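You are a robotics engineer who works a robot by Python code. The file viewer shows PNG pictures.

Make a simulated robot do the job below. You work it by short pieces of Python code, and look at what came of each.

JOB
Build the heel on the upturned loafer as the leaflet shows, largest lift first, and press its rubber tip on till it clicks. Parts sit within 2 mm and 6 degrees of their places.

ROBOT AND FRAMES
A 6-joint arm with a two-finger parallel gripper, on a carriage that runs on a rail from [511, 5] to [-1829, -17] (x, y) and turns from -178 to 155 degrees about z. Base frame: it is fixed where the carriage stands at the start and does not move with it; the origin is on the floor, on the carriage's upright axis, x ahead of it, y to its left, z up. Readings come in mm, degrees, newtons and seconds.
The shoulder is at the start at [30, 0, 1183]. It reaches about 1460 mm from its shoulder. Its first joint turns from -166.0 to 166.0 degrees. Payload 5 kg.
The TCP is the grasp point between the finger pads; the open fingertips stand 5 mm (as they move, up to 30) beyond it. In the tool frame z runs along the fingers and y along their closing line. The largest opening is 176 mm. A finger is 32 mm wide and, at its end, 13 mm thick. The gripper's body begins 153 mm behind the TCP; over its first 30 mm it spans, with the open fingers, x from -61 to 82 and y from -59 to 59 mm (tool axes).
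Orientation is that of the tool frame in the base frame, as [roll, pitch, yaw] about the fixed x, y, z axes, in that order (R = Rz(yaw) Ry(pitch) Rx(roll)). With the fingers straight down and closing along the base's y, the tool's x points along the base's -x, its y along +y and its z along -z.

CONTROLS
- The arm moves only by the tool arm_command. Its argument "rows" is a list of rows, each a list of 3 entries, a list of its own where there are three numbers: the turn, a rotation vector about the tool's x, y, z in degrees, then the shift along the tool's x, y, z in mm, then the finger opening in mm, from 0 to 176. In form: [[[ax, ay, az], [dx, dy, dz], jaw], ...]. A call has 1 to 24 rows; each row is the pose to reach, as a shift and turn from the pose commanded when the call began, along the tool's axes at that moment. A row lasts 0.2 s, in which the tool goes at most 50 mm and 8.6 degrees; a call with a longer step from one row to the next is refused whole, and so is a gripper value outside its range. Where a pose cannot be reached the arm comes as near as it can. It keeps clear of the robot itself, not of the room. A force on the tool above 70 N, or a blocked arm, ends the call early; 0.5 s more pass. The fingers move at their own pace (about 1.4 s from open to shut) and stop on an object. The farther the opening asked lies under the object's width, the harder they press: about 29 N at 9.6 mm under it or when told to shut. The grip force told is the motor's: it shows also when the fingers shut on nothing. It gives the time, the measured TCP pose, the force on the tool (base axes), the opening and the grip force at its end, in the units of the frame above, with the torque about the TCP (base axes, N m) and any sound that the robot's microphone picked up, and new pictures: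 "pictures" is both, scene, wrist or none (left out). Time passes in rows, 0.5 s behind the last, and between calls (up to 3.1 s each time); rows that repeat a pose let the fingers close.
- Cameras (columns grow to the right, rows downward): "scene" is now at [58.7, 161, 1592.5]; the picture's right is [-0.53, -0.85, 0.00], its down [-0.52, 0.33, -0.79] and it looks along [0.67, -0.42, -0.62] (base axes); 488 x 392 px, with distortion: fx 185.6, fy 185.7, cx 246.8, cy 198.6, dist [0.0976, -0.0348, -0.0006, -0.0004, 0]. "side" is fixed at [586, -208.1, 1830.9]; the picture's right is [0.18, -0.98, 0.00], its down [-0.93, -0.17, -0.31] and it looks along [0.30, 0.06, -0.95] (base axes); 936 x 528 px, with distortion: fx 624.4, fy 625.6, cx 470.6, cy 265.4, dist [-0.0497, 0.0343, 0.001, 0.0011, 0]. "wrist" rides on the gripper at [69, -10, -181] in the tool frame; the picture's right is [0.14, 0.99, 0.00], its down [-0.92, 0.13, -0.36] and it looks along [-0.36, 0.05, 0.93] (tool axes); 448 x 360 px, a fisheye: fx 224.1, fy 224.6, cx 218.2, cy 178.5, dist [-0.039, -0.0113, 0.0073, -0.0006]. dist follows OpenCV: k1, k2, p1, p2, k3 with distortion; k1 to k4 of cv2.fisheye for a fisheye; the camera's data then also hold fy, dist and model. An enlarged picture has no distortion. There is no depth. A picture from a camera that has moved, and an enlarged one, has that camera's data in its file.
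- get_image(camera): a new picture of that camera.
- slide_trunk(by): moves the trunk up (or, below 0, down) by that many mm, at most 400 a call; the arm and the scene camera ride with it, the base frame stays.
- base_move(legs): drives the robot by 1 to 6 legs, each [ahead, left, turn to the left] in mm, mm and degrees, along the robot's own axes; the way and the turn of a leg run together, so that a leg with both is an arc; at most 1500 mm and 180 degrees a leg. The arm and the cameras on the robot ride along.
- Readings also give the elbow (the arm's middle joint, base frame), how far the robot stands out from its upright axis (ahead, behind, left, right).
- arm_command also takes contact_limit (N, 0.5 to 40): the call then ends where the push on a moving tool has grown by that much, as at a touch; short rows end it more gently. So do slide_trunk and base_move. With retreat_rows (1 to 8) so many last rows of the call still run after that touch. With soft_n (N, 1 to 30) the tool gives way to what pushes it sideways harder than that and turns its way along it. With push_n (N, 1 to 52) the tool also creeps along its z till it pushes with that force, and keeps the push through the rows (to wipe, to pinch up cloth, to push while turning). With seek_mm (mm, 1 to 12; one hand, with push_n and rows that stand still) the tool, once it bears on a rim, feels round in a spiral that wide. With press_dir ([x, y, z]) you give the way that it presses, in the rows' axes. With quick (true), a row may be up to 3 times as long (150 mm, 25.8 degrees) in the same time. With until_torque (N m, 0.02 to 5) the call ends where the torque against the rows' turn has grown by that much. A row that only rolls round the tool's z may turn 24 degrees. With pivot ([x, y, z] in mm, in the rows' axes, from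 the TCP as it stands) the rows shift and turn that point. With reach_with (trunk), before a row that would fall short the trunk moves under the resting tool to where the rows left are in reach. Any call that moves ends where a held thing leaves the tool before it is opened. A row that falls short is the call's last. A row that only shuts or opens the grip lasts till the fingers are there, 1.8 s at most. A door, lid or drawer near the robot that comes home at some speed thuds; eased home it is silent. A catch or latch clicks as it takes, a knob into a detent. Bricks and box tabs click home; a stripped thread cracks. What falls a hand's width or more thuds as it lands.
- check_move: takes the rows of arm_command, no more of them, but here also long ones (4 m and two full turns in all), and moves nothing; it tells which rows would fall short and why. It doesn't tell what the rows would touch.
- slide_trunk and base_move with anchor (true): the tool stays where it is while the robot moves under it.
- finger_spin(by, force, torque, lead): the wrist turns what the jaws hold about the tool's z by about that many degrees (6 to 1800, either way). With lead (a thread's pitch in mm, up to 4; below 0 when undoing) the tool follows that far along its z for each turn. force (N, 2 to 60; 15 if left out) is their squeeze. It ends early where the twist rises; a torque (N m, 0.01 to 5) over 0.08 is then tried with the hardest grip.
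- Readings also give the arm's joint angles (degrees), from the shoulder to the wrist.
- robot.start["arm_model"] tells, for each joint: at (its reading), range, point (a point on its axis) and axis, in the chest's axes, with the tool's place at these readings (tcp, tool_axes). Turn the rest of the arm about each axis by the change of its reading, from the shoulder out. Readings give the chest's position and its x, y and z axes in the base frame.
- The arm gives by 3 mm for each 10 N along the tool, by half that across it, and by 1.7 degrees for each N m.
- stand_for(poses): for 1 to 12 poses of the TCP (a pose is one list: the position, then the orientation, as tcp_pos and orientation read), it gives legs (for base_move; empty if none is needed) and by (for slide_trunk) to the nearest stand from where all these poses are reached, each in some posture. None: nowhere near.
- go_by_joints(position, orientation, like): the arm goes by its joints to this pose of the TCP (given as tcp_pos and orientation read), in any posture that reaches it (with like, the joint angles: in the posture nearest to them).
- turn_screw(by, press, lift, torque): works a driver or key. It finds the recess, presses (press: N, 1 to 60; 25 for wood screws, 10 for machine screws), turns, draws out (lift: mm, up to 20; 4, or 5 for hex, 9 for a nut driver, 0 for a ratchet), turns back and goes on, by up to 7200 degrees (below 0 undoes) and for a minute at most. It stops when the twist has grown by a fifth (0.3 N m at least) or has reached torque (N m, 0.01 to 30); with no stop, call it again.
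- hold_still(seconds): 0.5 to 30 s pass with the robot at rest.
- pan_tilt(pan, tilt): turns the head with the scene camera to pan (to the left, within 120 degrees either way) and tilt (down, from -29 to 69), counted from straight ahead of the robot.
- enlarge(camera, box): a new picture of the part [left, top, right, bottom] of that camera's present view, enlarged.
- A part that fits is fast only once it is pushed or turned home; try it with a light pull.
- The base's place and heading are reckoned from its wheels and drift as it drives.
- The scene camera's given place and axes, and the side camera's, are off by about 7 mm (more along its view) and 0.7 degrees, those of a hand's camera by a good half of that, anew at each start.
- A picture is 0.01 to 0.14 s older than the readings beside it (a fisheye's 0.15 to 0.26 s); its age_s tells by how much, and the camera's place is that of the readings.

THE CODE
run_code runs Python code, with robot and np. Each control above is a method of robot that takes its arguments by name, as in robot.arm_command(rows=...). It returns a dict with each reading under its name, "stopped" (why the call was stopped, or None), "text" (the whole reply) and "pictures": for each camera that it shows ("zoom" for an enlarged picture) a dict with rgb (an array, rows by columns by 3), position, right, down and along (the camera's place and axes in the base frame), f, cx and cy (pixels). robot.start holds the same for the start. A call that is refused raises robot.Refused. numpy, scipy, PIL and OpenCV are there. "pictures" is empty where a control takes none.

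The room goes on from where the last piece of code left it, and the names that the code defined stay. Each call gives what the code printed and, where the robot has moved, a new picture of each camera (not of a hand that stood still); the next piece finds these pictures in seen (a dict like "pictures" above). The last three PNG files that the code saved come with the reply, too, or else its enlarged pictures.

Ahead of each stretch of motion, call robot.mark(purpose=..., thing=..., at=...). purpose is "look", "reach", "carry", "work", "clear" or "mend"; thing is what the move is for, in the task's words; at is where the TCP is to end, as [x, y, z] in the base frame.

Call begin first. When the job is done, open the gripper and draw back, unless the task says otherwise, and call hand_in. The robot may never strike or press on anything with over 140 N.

Request:
begin()

```text
The code runs in /workdir/runs/start0.
time: 0.0
tcp_pos: [685.0, 119.8, 1196.0]
orientation: [180.0, 0.0, 180.0]
ft_force: [-0.4, 0.3, -0.7]
wrist_torque: [-0.03, 0.02, -0.02]
finger_gap: 176.2
finger_force: 0.0
joint angles: [-10.4, 20.0, 0.0, 107.3, 0.0, 52.7, 10.4]
elbow: [288.8, 48.9, 1777.3]
trunk travel left (down, up): [-150.0, 200.0]
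robot x, y, heading: [-0.9, -2.9, 0.0]
stands out: [747.0, 2060.0, 359.0, 247.0]
chest position: [-0.4, -0.2, 1183.3]
chest axes: [[1.0, 0.0, 0.0], [0.0, 1.0, 0.0], [0.0, 0.0, 1.0]]
head pan, tilt: [-31.9, 38.1]
at 0 s; pictures: scene, wrist, side
```

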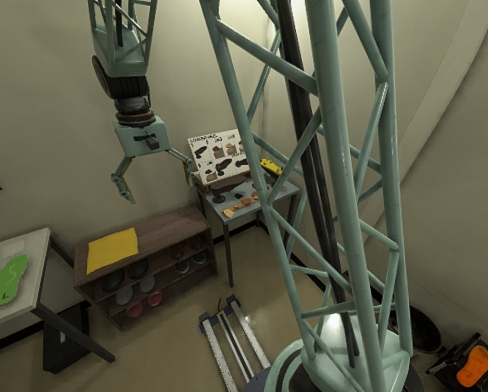

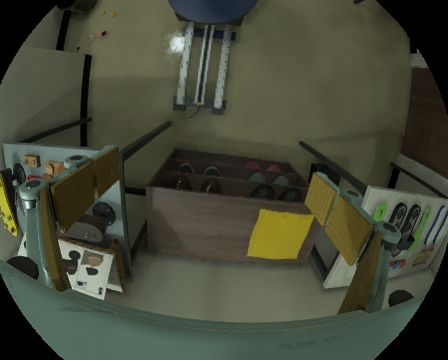

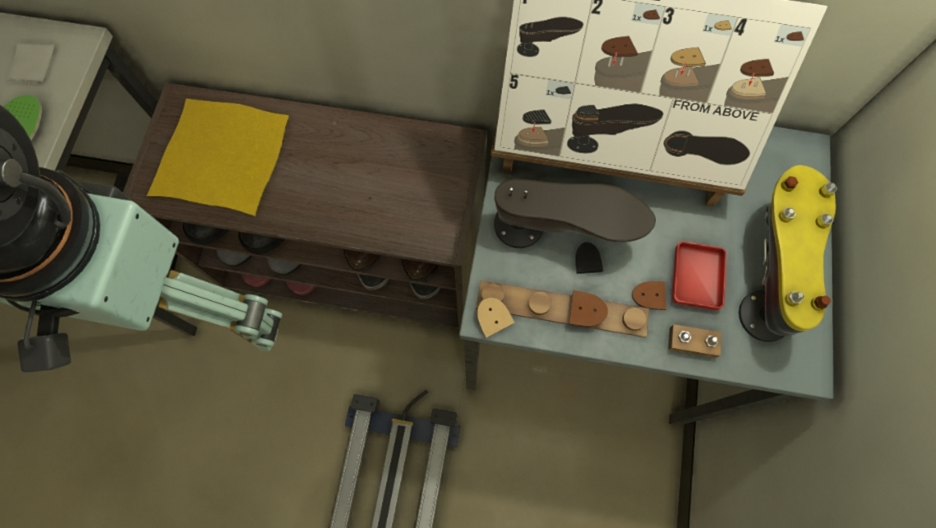

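```python
from PIL import Image
import cv2, os
print(robot.start.keys())
print(robot.start["arm_model"])
def sv(p,n): Image.fromarray(p['rgb']).save(n)
def zoom(cam,box,n):
    r=robot.enlarge(camera=cam,box=box); p=r['pictures']['zoom']; sv(p,n)
    print(n,p['rgb'].shape,{k:v for k,v in p.items() if k!='rgb'}); return p
z1=zoom('side',[480,0,840,200],'z1.png')
z2=zoom('side',[460,160,700,350],'z2.png')
z3=zoom('scene',[175,115,275,195],'z3.png')
```

```text
dict_keys(['stopped', 'text', 'time', 'tcp_pos', 'orientation', 'ft_force', 'wrist_torque', 'finger_gap', 'finger_force', 'joint angles', 'elbow', 'trunk travel left (down, up)', 'robot x, y, heading', 'stands out', 'chest position', 'chest axes', 'head pan, tilt', 'pictures', 'arm_model'])
{'at': [-10.36, 20.0, 0.0, 107.34, 0.0, 52.67, 10.36], 'range': [[-164.0, 164.0], [-84.0, 118.0], [0.0, 0.0], [2.0, 147.0], [-164.0, 164.0], [-115.0, 115.0], [-172.0, 172.0]], 'point': [[30.0, 0.0, -178.0], [30.0, 0.0, 0.0], [95.6, 12.0, 183.1], [290.2, 47.6, 595.0], [434.8, 74.0, 539.5], [684.9, 119.7, 345.5], [684.9, 119.7, 275.5]], 'axis': [[0.0, 0.0, -1.0], [-0.1798, 0.9837, 0.0], [0.0, 0.0, 0.0], [-0.1798, 0.9837, 0.0], [0.7821, 0.1429, -0.6065], [-0.1798, 0.9837, 0.0], [-0.0001, -0.0001, -1.0]], 'slides': [False, False, False, False, False, False, False], 'tcp': [684.9, 119.7, 12.5], 'tool_axes': [[-1.0, 0.0, 0.0001], [0.0, 1.0, -0.0001], [-0.0001, -0.0001, -1.0]]}
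z1.png (526, 936, 3) {'position': array([ 586. , -208.1, 1830.9]), 'right': array([ 0.1833, -0.9831,  0.    ]), 'down': array([-0.9346, -0.1743, -0.3101]), 'along': array([ 0.3048,  0.0568, -0.9507]), 'f': 1597.6, 'cx': -24.0, 'cy': 691.3, 'age_s': 0.013}
z2.png (526, 936, 3) {'position': array([ 586. , -208.1, 1830.9]), 'right': array([ 0.1833, -0.9831,  0.    ]), 'down': array([-0.9346, -0.1743, -0.3101]), 'along': array([ 0.3048,  0.0568, -0.9507]), 'f': 1720.0, 'cx': 164.6, 'cy': 291.9, 'age_s': 0.013}
z3.png (392, 488, 3) {'position': array([  58.7,  161. , 1592.5]), 'right': array([-0.5285, -0.8489,  0.    ]), 'down': array([-0.5236,  0.326 , -0.7871]), 'along': array([ 0.6682, -0.416 , -0.6168]), 'f': 915.7, 'cx': 349.1, 'cy': 406.6, 'age_s': 0.014}
at 0 s; pictures: z1.png, z2.png, z3.png
```

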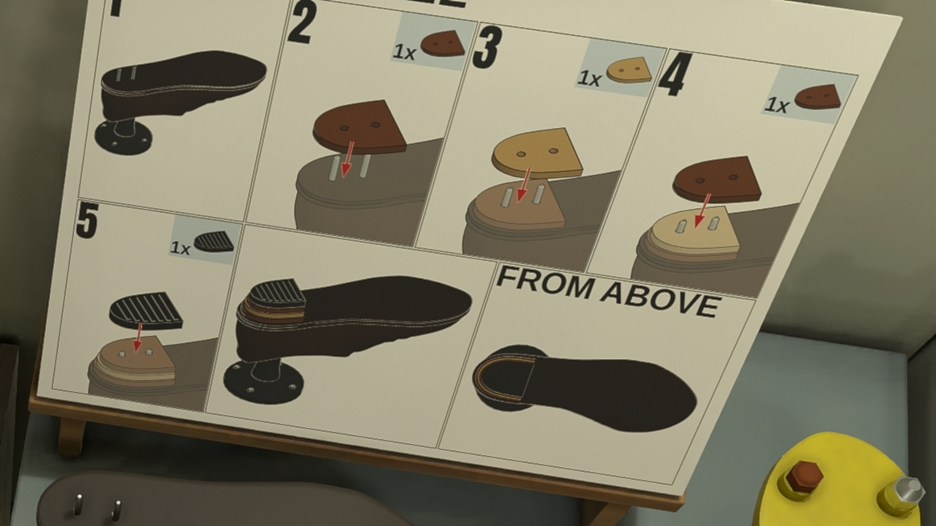

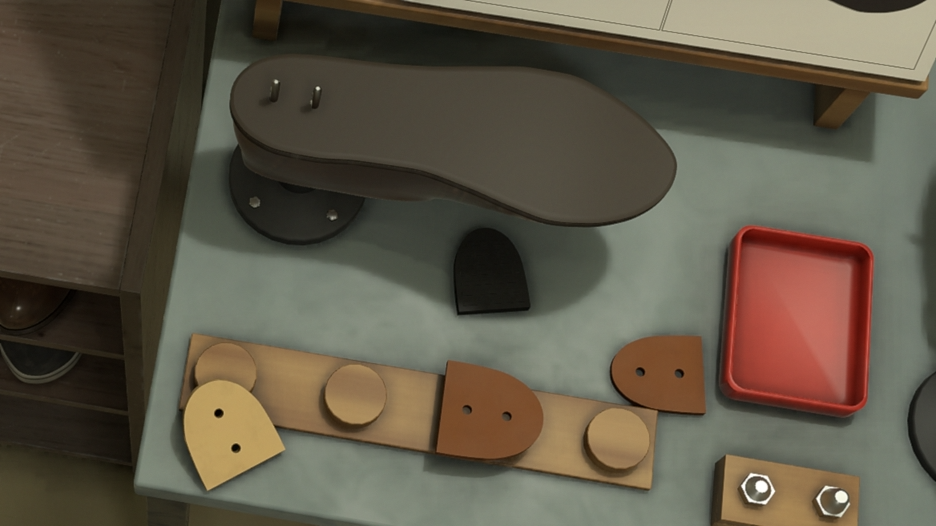

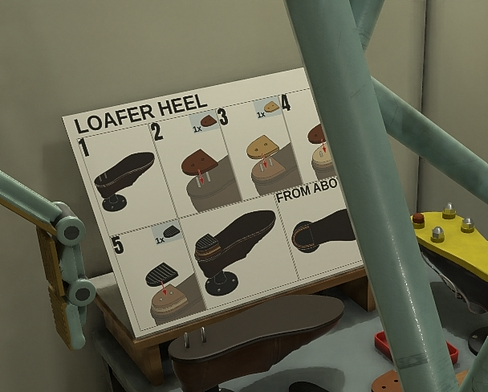

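```python
z4=zoom('side',[465,265,621,353],'z4.png')
z5=zoom('side',[545,235,701,323],'z5.png')
z6=zoom('scene',[195,165,276,230],'z6.png')
Image.fromarray(z6['rgb']).resize((976,784),Image.LANCZOS).save('z6.png')
```

```text
z4.png (526, 936, 3) {'position': array([ 586. , -208.1, 1830.9]), 'right': array([ 0.1833, -0.9831,  0.    ]), 'down': array([-0.9346, -0.1743, -0.3101]), 'along': array([ 0.3048,  0.0568, -0.9507]), 'f': 3727.3, 'cx': 34.8, 'cy': 2.4, 'age_s': 0.013}
z5.png (526, 936, 3) {'position': array([ 586. , -208.1, 1830.9]), 'right': array([ 0.1833, -0.9831,  0.    ]), 'down': array([-0.9346, -0.1743, -0.3101]), 'along': array([ 0.3048,  0.0568, -0.9507]), 'f': 3716.9, 'cx': -442.9, 'cy': 182.1, 'age_s': 0.013}
z6.png (392, 488, 3) {'position': array([  58.7,  161. , 1592.5]), 'right': array([-0.5285, -0.8489,  0.    ]), 'down': array([-0.5236,  0.326 , -0.7871]), 'along': array([ 0.6682, -0.416 , -0.6168]), 'f': 1123.4, 'cx': 311.5, 'cy': 202.2, 'age_s': 0.014}
at 0 s; pictures: z4.png, z5.png, z6.png
```

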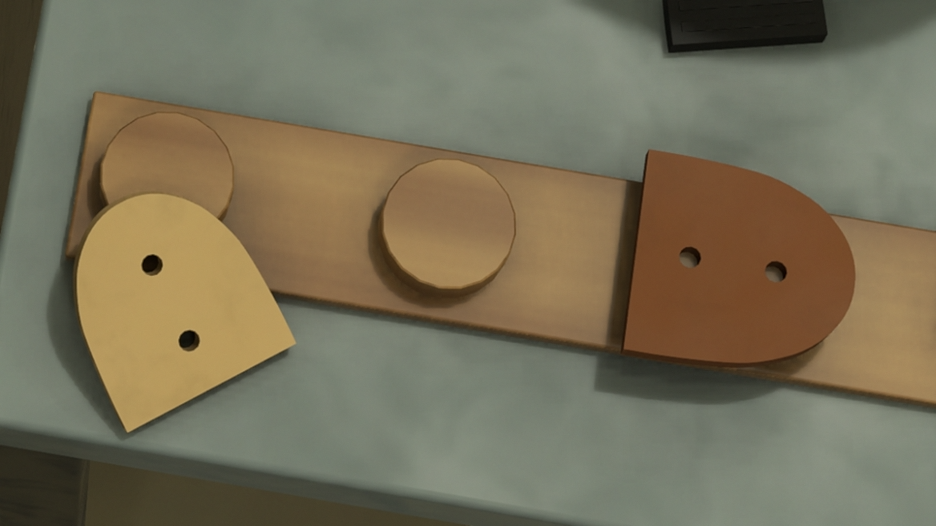

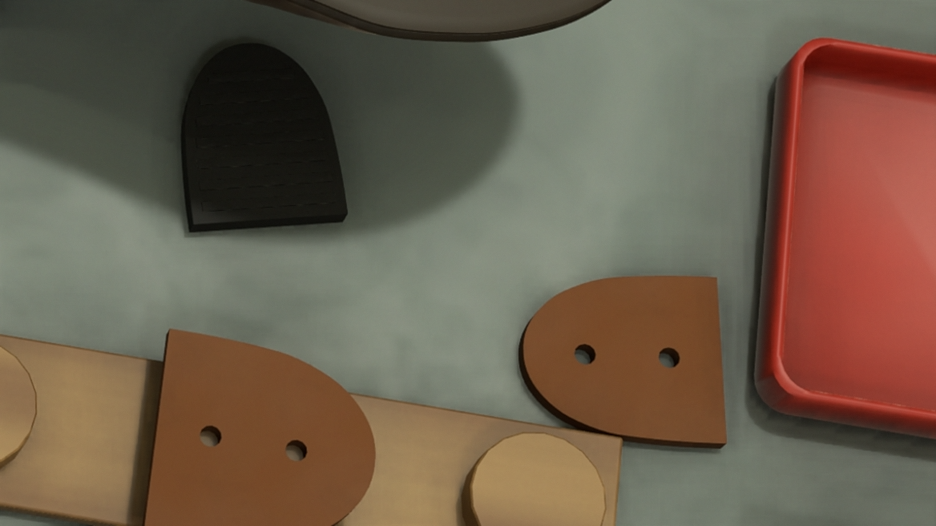

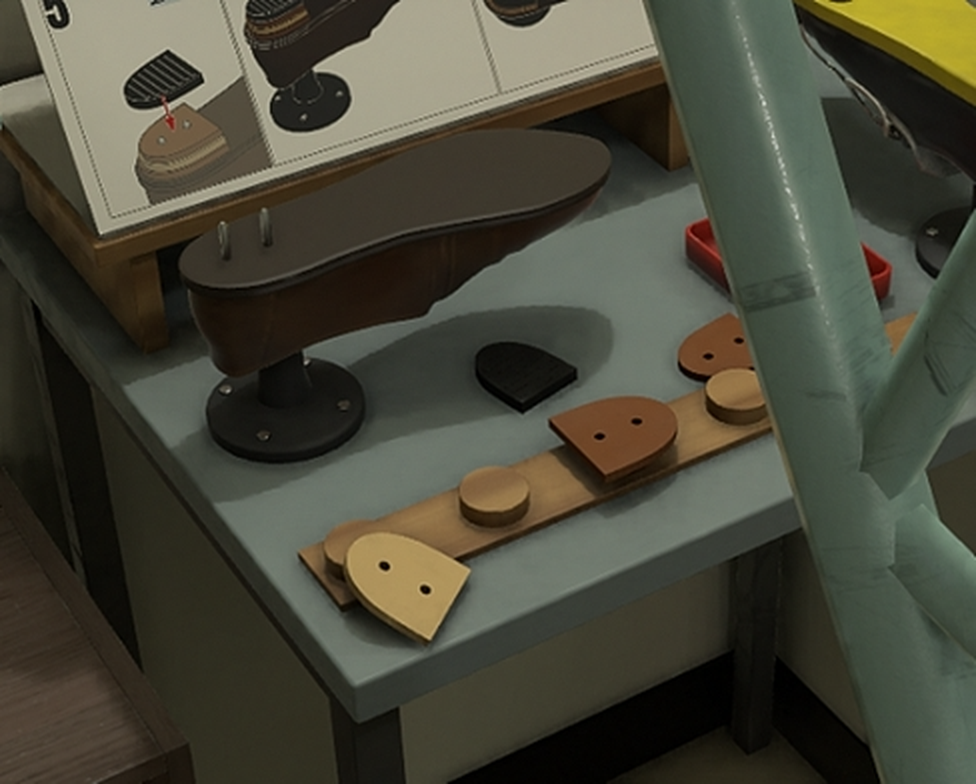

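```python
z7=zoom('side',[470,165,626,253],'z7.png')
z8=zoom('side',[495,70,651,158],'z8.png')
z9=zoom('side',[620,85,776,173],'z9.png')
```

```text
z7.png (526, 936, 3) {'position': array([ 586. , -208.1, 1830.9]), 'right': array([ 0.1833, -0.9831,  0.    ]), 'down': array([-0.9346, -0.1743, -0.3101]), 'along': array([ 0.3048,  0.0568, -0.9507]), 'f': 3720.4, 'cx': 5.0, 'cy': 599.5, 'age_s': 0.013}
z8.png (526, 936, 3) {'position': array([ 586. , -208.1, 1830.9]), 'right': array([ 0.1833, -0.9831,  0.    ]), 'down': array([-0.9346, -0.1743, -0.3101]), 'along': array([ 0.3048,  0.0568, -0.9507]), 'f': 3675.6, 'cx': -138.8, 'cy': 1157.9, 'age_s': 0.013}
z9.png (526, 936, 3) {'position': array([ 586. , -208.1, 1830.9]), 'right': array([ 0.1833, -0.9831,  0.    ]), 'down': array([-0.9346, -0.1743, -0.3101]), 'along': array([ 0.3048,  0.0568, -0.9507]), 'f': 3651.9, 'cx': -873.7, 'cy': 1067.2, 'age_s': 0.013}
at 0 s; pictures: z7.png, z8.png, z9.png
```

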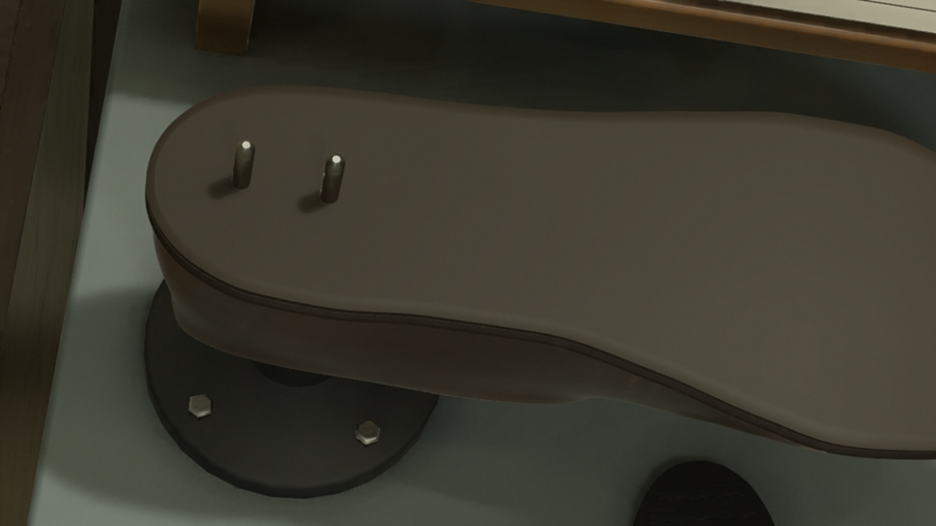

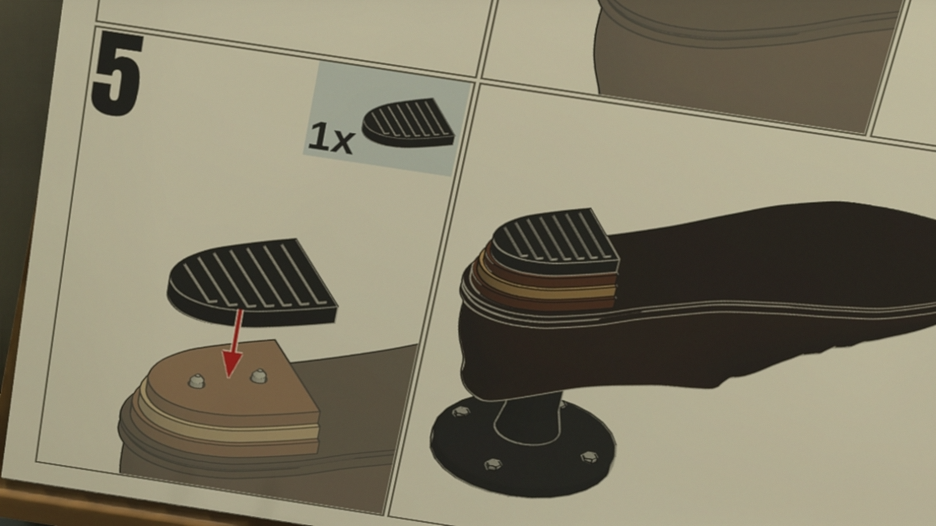

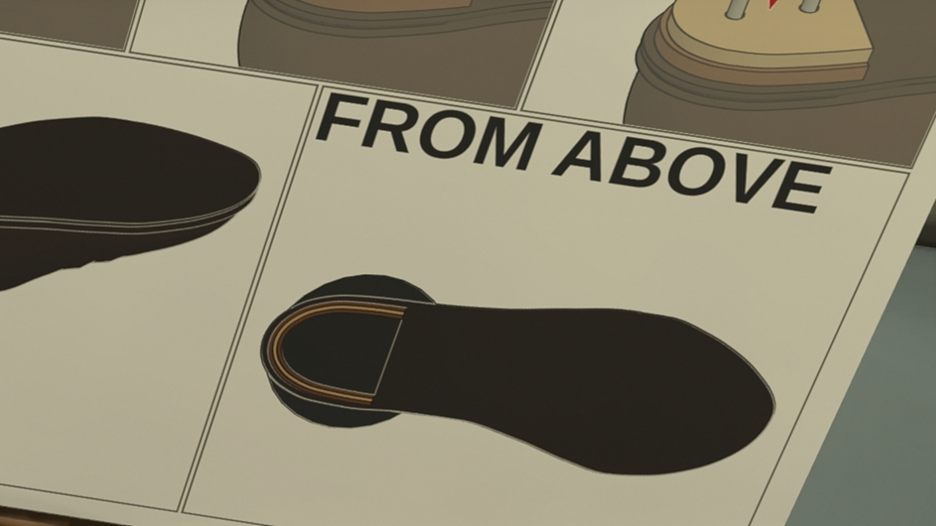

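```python
from scipy.spatial.transform import Rotation as Rot
np.set_printoptions(precision=2,suppress=True,linewidth=160)
def ray(p,u,v):
    d=p['along']+p['right']*(u-p['cx'])/p['f']+p['down']*(v-p['cy'])/p.get('fy',p['f'])
    return np.array(p['position'],float),d/np.linalg.norm(d)
def tri(*rs):
    A=np.zeros((3,3));b=np.zeros(3)
    for o,d in rs:
        M=np.eye(3)-np.outer(d,d);A+=M;b+=M@o
    x=np.linalg.solve(A,b)
    return x,[np.cross(x-o,d)@np.cross(x-o,d) for o,d in rs]
def onz(p,u,v,z):
    o,d=ray(p,u,v);return o+d*(z-o[2])/d[2]
def proj(p,X):
    X=np.asarray(X,float)-p['position']
    return np.stack([p['cx']+p['f']*(X@p['right'])/(X@p['along']),p['cy']+p['f']*(X@p['down'])/(X@p['along'])],-1)
pts={'tan_hb':(z4,152,265,384,566),'tan_hf':(z4,189,340,425,590),'tan_c1':(z4,296,343,470,568),'tan_c2':(z4,128,432,428,641),
'big_hf':(z4,690,257,599,436),'big_hb':(z4,776,271,636,421),'big_c1':(z4,649,150,549,418),'big_c2':(z4,624,349,606,476),
'pin_b_top':(z7,246,145,222,224),'pin_f_top':(z7,336,159,264,210),'pin_b_base':(z7,241,183,226,256),'pin_f_base':(z7,330,198,267,243),
'sm_hb':(z5,585,354,708,356),'sm_hf':(z5,669,357,738,340),'tip_c1':(z5,190,225,522,403),'tip_c2':(z5,347,214,577,370),
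'rack_c':(z4,95,93,299,551),'peg2':(z4,449,224,494,489),'bolt1':(z7,200,404,263,435),'bolt2':(z7,368,431,344,404),'tab_c':(z2,136,485,355,688)}
P={}
for k,(p,u,v,a,b) in pts.items():
    x,e=tri(ray(p,u,v),ray(z6,a/2-.25,b/2-.25));P[k]=x;print(k,x,np.sqrt(e))
print(robot.start['pictures']['wrist'].keys())
```

```text
tan_hb [ 843.08 -189.54  820.49] [5.2 5.2]
tan_hf [ 826.21 -203.45  810.41] [5.07 5.07]
tan_c1 [ 831.8  -232.88  807.14] [5.37 5.37]
tan_c2 [ 799.1  -190.8   803.12] [5.49 5.49]
big_hf [ 872.19 -336.14  823.58] [5.46 5.46]
big_hb [ 872.53 -360.15  823.78] [5.43 5.43]
big_c1 [ 900.79 -321.07  823.08] [5.23 5.23]
big_c2 [ 843.05 -322.19  822.06] [5.01 5.01]
pin_b_top [1012.93 -189.17  933.22] [5.56 5.56]
pin_f_top [1012.93 -213.35  933.8 ] [5.41 5.41]
pin_b_base [1011.04 -188.92  913.88] [6.09 6.09]
pin_f_base [1011.31 -213.08  913.53] [6.22 6.22]
sm_hb [ 920.74 -440.39  806.11] [5.62 5.62]
sm_hf [ 924.17 -463.93  806.44] [5.67 5.67]
tip_c1 [ 937.65 -324.54  807.62] [5.18 5.18]
tip_c2 [ 950.26 -368.8   805.29] [5.5 5.5]
rack_c [ 894.38 -164.43  803.54] [5.06 5.06]
peg2 [ 871.21 -269.48  816.11] [5.24 5.24]
bolt1 [ 986.92 -187.5   808.48] [5.62 5.62]
bolt2 [ 987.05 -237.5   809.73] [5.5 5.5]
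tab_c [ 795.49 -147.36  796.06] [5.23 5.23]
dict_keys(['position', 'right', 'down', 'along', 'f', 'cx', 'cy', 'fy', 'dist', 'model', 'age_s', 'rgb'])
at 0 s; pictures: none, as the robot has not moved
```

```python
def topview(p,z,x0,x1,y0,y1,s=4,gain=1.0,grid=10):
    xs=np.arange(x1,x0,-1/s);ys=np.arange(y1,y0,-1/s)
    Y,X=np.meshgrid(ys,xs);uv=proj(p,np.stack([X,Y,np.full_like(X,z)],-1)).astype(np.float32)
    im=cv2.remap(p['rgb'],uv[...,0],uv[...,1],cv2.INTER_CUBIC)
    im=(255*(im/255.)**(1/gain)).astype(np.uint8)
    if grid:
        for x in range(int(np.ceil(x0/grid))*grid,int(x1)+1,grid):
            for y in range(int(np.ceil(y0/grid))*grid,int(y1)+1,grid):
                cv2.circle(im,(int((y1-y)*s),int((x1-x)*s)),1,(0,255,255),-1)
            if x%(2*grid)==0: cv2.putText(im,str(x),(0,int((x1-x)*s)+4),0,0.4,(255,255,255),1)
        for y in range(int(np.ceil(y0/grid))*grid,int(y1)+1,grid):
            if y%(2*grid)==0: cv2.putText(im,str(y),(int((y1-y)*s)-18,12),0,0.4,(255,255,255),1)
    return im
Image.fromarray(topview(z2,805,780,1080,-520,-130,3,1.4)).save('t1.png')
g1=zoom('side',[130,255,310,356],'g1.png')
g2=zoom('scene',[95,105,220,215],'g2.png')
Image.fromarray(g2['rgb']).resize((976,784),Image.LANCZOS).save('g2.png')
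```

```text
g1.png (526, 936, 3) {'position': array([ 586. , -208.1, 1830.9]), 'right': array([ 0.18, -0.98,  0.  ]), 'down': array([-0.93, -0.17, -0.31]), 'along': array([ 0.3 ,  0.06, -0.95]), 'f': 3172.3, 'cx': 1755.1, 'cy': 57.8, 'age_s': 0.013}
g2.png (392, 488, 3) {'position': array([  58.7,  161. , 1592.5]), 'right': array([-0.53, -0.85,  0.  ]), 'down': array([-0.52,  0.33, -0.79]), 'along': array([ 0.67, -0.42, -0.62]), 'f': 675.0, 'cx': 554.8, 'cy': 332.1, 'age_s': 0.014}
at 0 s; pictures: t1.png, g1.png, g2.png
```

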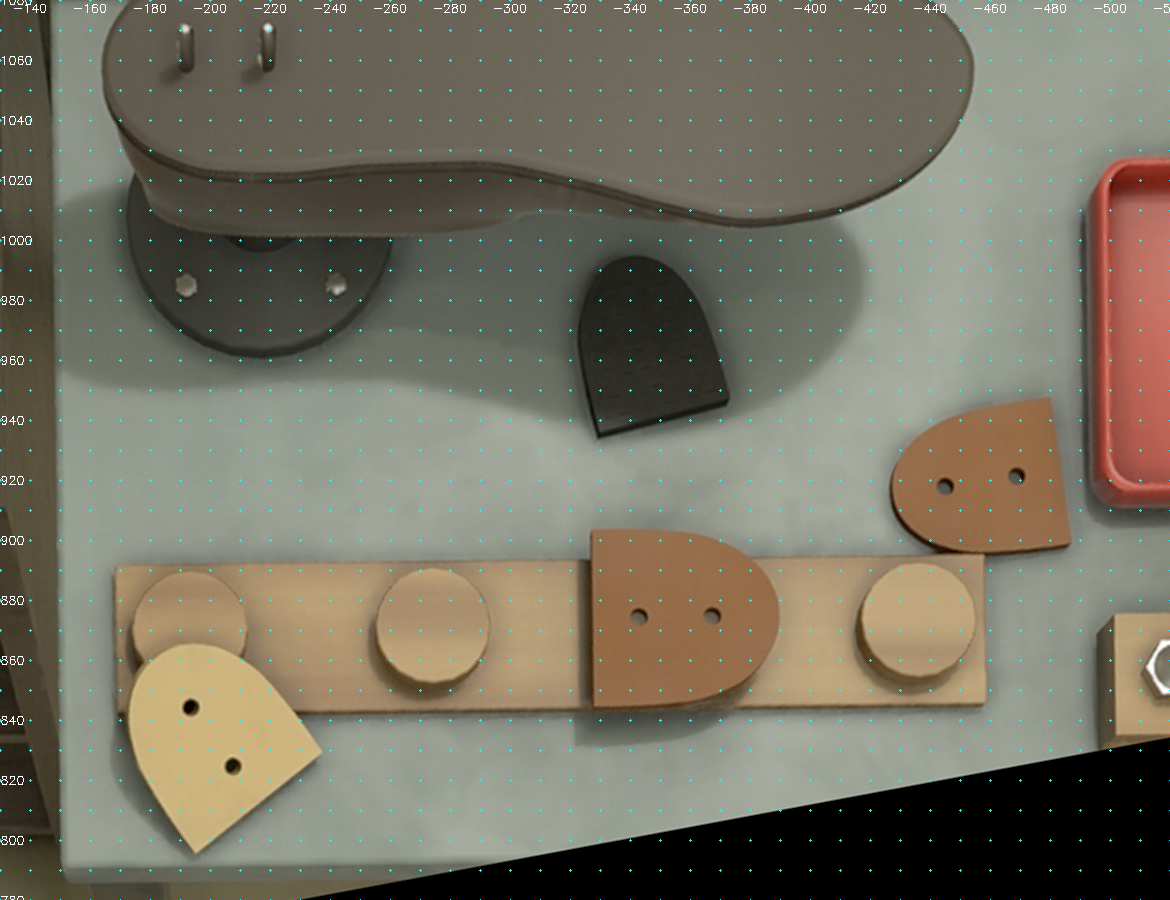

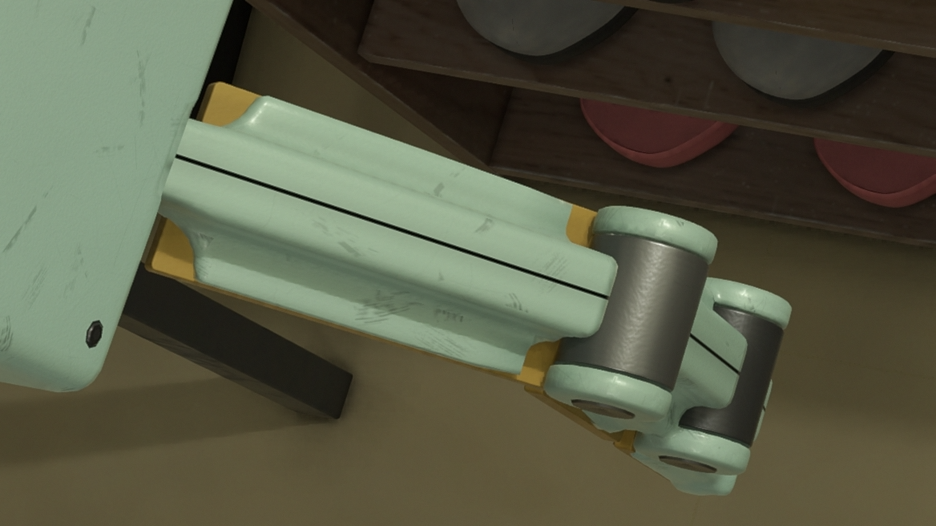

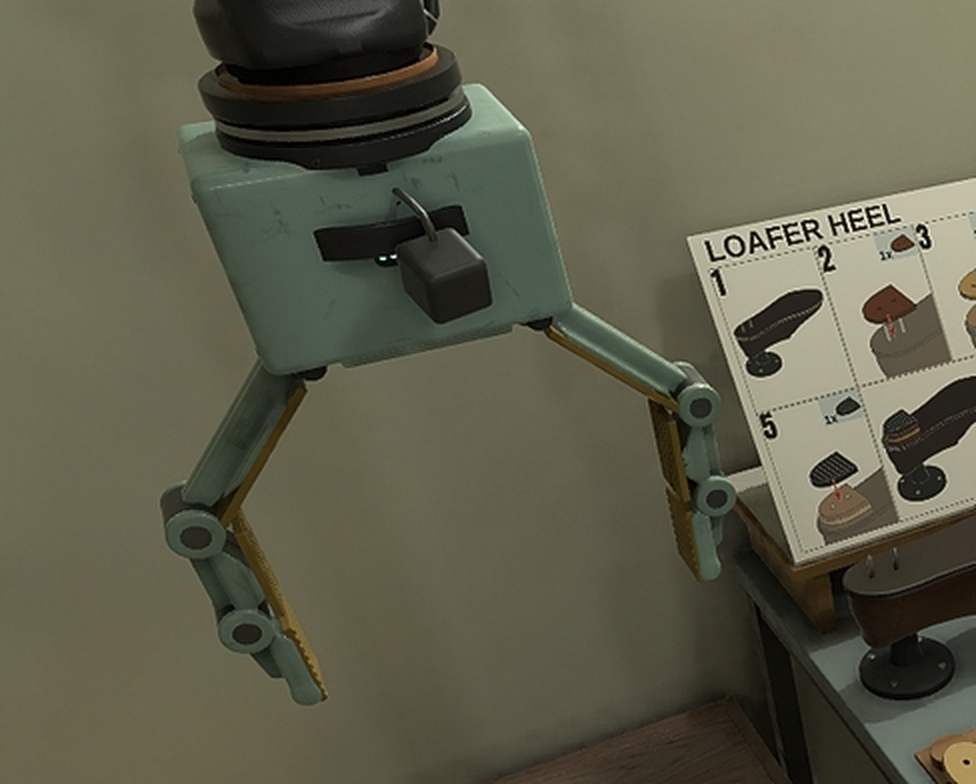

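```python
w0a=zoom('wrist',[0,130,130,270],'w0a.png')
w0b=zoom('wrist',[285,155,415,275],'w0b.png')
for n,p in (('w0a',w0a),('w0b',w0b)): Image.fromarray(p['rgb']).resize((896,720),Image.LANCZOS).save(n+'.png')
print({k:v for k,v in robot.start['pictures']['wrist'].items() if k!='rgb'})
```

```text
w0a.png (448, 448, 3) {'position': array([ 616.7,  109.5, 1377.3]), 'right': array([-0.14,  0.99, -0.  ]), 'down': array([0.92, 0.13, 0.36]), 'along': array([ 0.36,  0.05, -0.93]), 'f': 306.5, 'cx': 576.5, 'cy': 160.6, 'age_s': 0.229}
w0b.png (448, 448, 3) {'position': array([ 616.7,  109.5, 1377.3]), 'right': array([-0.14,  0.99, -0.  ]), 'down': array([0.92, 0.13, 0.36]), 'along': array([ 0.36,  0.05, -0.93]), 'f': 383.8, 'cx': -119.0, 'cy': 114.9, 'age_s': 0.229}
{'position': array([ 616.7,  109.5, 1377.3]), 'right': array([-0.14,  0.99, -0.  ]), 'down': array([0.92, 0.13, 0.36]), 'along': array([ 0.36,  0.05, -0.93]), 'f': 224.1, 'cx': 218.2, 'cy': 178.5, 'fy': 224.6, 'dist': array([-0.04, -0.01,  0.01, -0.  ]), 'model': 'fisheye', 'age_s': 0.229}
at 0 s; pictures: w0a.png, w0b.png
```

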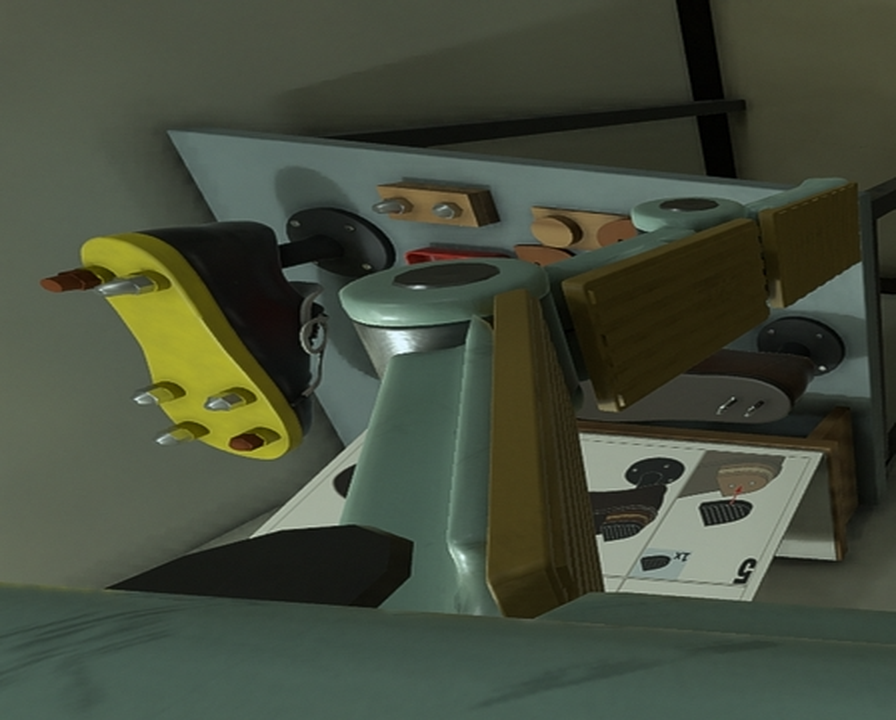

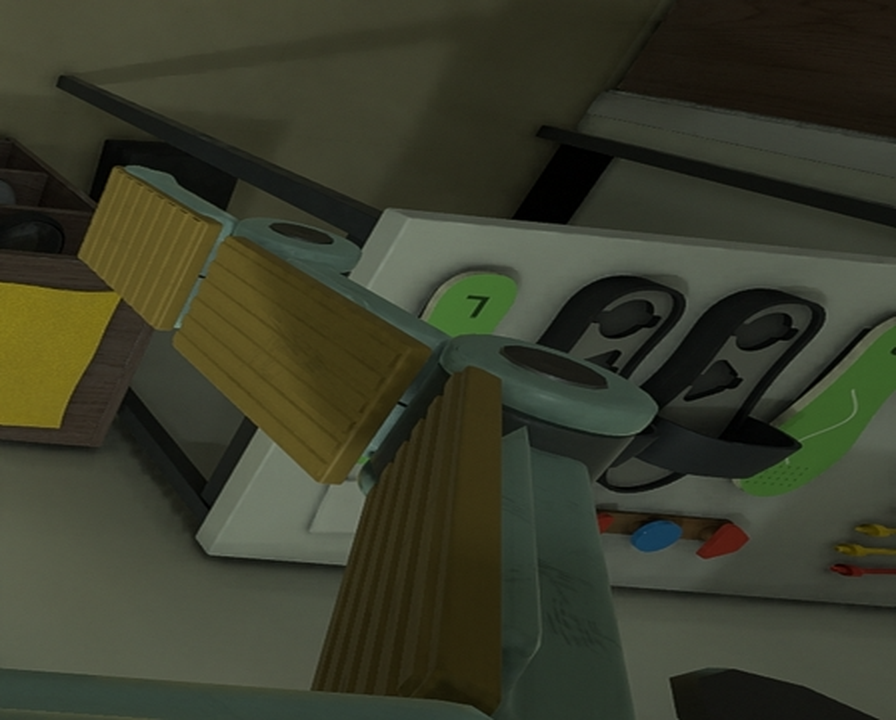

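```python
from scipy.spatial.transform import Slerp
from scipy.interpolate import PchipInterpolator
np.set_printoptions(precision=3,suppress=True,linewidth=160)
S={'r':robot.start}
def RR(o): return Rot.from_euler('xyz',o,degrees=True)
def cur(): return np.array(S['r']['tcp_pos'],float),RR(S['r']['orientation'])
def show(r):
    print({k:r.get(k) for k in ('stopped','time','tcp_pos','orientation','ft_force','wrist_torque','finger_gap','finger_force','joint angles')})
def mkrows(wps,jaw0,vmax=40,wmax=7.5,base=None,nmin=2):
    # wps: list of (pos,Rot,jaw); smooth path through them
    p0,R0=base or cur()
    ps=[p0]+[np.array(w[0],float) for w in wps];Rs=[R0]+[w[1] for w in wps];js=[jaw0]+[w[2] for w in wps]
    d=[max(np.linalg.norm(ps[i+1]-ps[i])/vmax,np.degrees((Rs[i].inv()*Rs[i+1]).magnitude())/wmax,1e-3) for i in range(len(wps))]
    s=np.r_[0,np.cumsum(d)];pf=PchipInterpolator(s,np.array(ps));sl=Slerp(s,Rot.concatenate(Rs))
    n=max(nmin,int(np.ceil(s[-1])))
    while True:
        k=np.arange(n)+.5;v=np.minimum(1,np.minimum(k,n-k)/2.0);u=np.minimum(np.cumsum(v)/v.sum(),1)*s[-1]
        Pp=np.vstack([p0,pf(u)]);Rr=sl(np.r_[0,u])
        if np.linalg.norm(np.diff(Pp,axis=0),axis=1).max()<min(49,vmax*1.2) and np.degrees((Rr[:-1].inv()*Rr[1:]).magnitude()).max()<min(8.4,wmax*1.12): break
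        n+=1
    return [[(R0.inv()*Rr[i+1]).as_rotvec(degrees=True).tolist(),R0.inv().apply(Pp[i+1]-p0).tolist(),float(np.interp(u[i],s,js))] for i in range(n)]
def arm(rows,**k):
    r=robot.arm_command(rows=rows,**k);S['r']=r;show(r);return r
def down(yaw): return RR([180,0,yaw])
LOG={}
def zm(cam,box,n,up=2,gam=1.0):
    r=robot.enlarge(camera=cam,box=[int(b) for b in box]);p=r['pictures']['zoom'];p['tcp']=cur();p['cam']=cam;LOG[n]=p
    im=(255*(p['rgb']/255.)**(1/gam)).astype(np.uint8);im=Image.fromarray(im)
    if cam!='side' and up>1: im=im.resize((im.width*up,im.height*up),Image.LANCZOS)
    im.save(n+'.png');return p
print(robot.stand_for(poses=[[874,-340,848,180,0,90],[1012,-213,945,180,0,-90],[922,-470,830,180,0,-82],[950,-350,830,180,0,-165]]))
rows=mkrows([([840,-215,1060],down(122),100)],176)
print(len(rows),robot.check_move(rows=rows)['text'])
robot.mark(purpose='reach',thing='largest lift',at=[874,-340,848])
r=arm(rows)
```

```text
{'stopped': None, 'text': 'legs: [[141.1, 1.3, 0.0]]\nby: 0.0', 'legs': [[141.1, 1.3, 0.0]], 'by': 0.0, 'pictures': {}}
11 every row is in reach
{'stopped': None, 'time': 2.8, 'tcp_pos': [840.4, -216.2, 1060.3], 'orientation': [-179.7, -0.5, 122.2], 'ft_force': [0.0, 0.1, -0.3], 'wrist_torque': [0.02, -0.03, 0.01], 'finger_gap': 101.5, 'finger_force': 0.0, 'joint angles': [15.0, 39.5, 0.0, 89.7, 0.3, 51.3, 42.6]}
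at 3 s; pictures: scene, wrist, side
```

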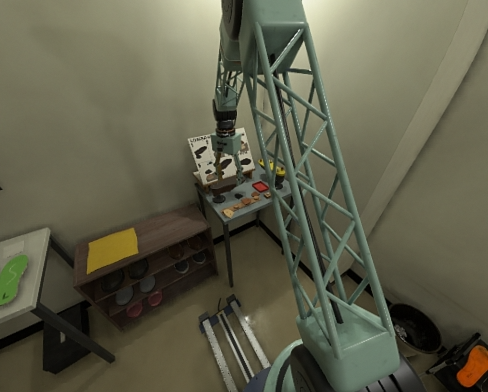

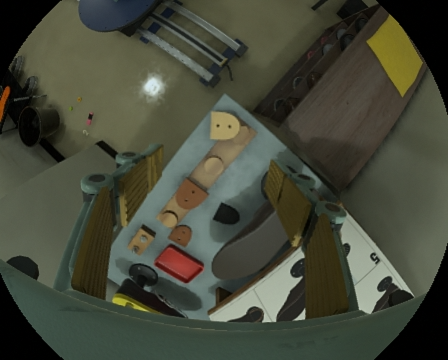

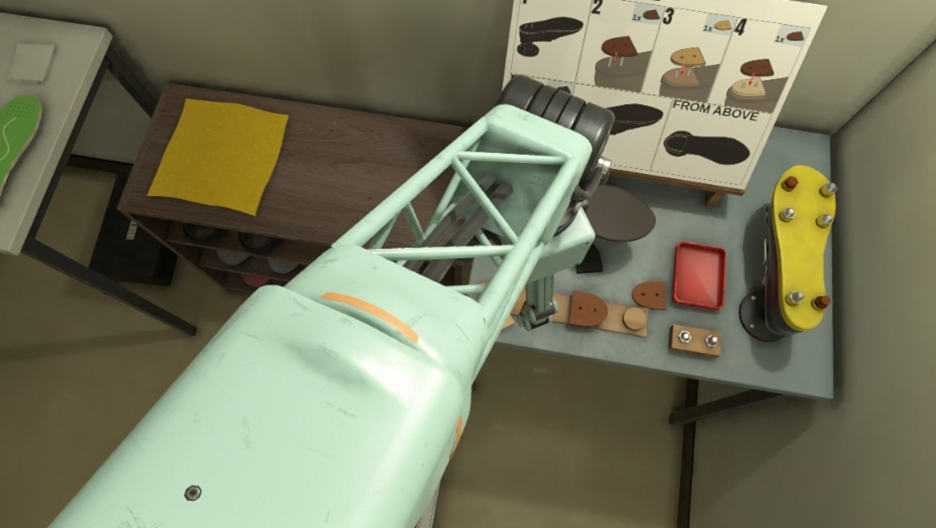

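```python
def rel(pos,R,jaw):
    p0,R0=cur();return [(R0.inv()*R).as_rotvec(degrees=True).tolist(),R0.inv().apply(np.array(pos)-p0).tolist(),jaw]
print(robot.check_move(rows=[rel([874,-340,848],down(90),80),rel([940,-280,1000],down(180),80),rel([1012,-213,1000],down(270),80),rel([1012,-213,940],down(270),80),rel([922,-470,1000],down(278),80),rel([922,-470,826],down(278),80),rel([950,-350,826],down(195),80)])['text'])
a1=zm('wrist',[165,100,275,210],'a1')
a2=zm('wrist',[150,170,250,270],'a2')
a3=zm('scene',[195,145,276,220],'a3')
print(a1['rgb'].shape,a1['f'],a1['position'],a1['right'],a1['down'],a1['along'])
```

```text
every row is in reach
(448, 448, 3) 849.2 [ 796.9 -163.3 1241.3] [ 0.764  0.645 -0.001] [ 0.603 -0.714  0.356] [ 0.229 -0.273 -0.934]
at 3 s; pictures: scene, wrist, side, a1.png, a2.png, a3.png
```

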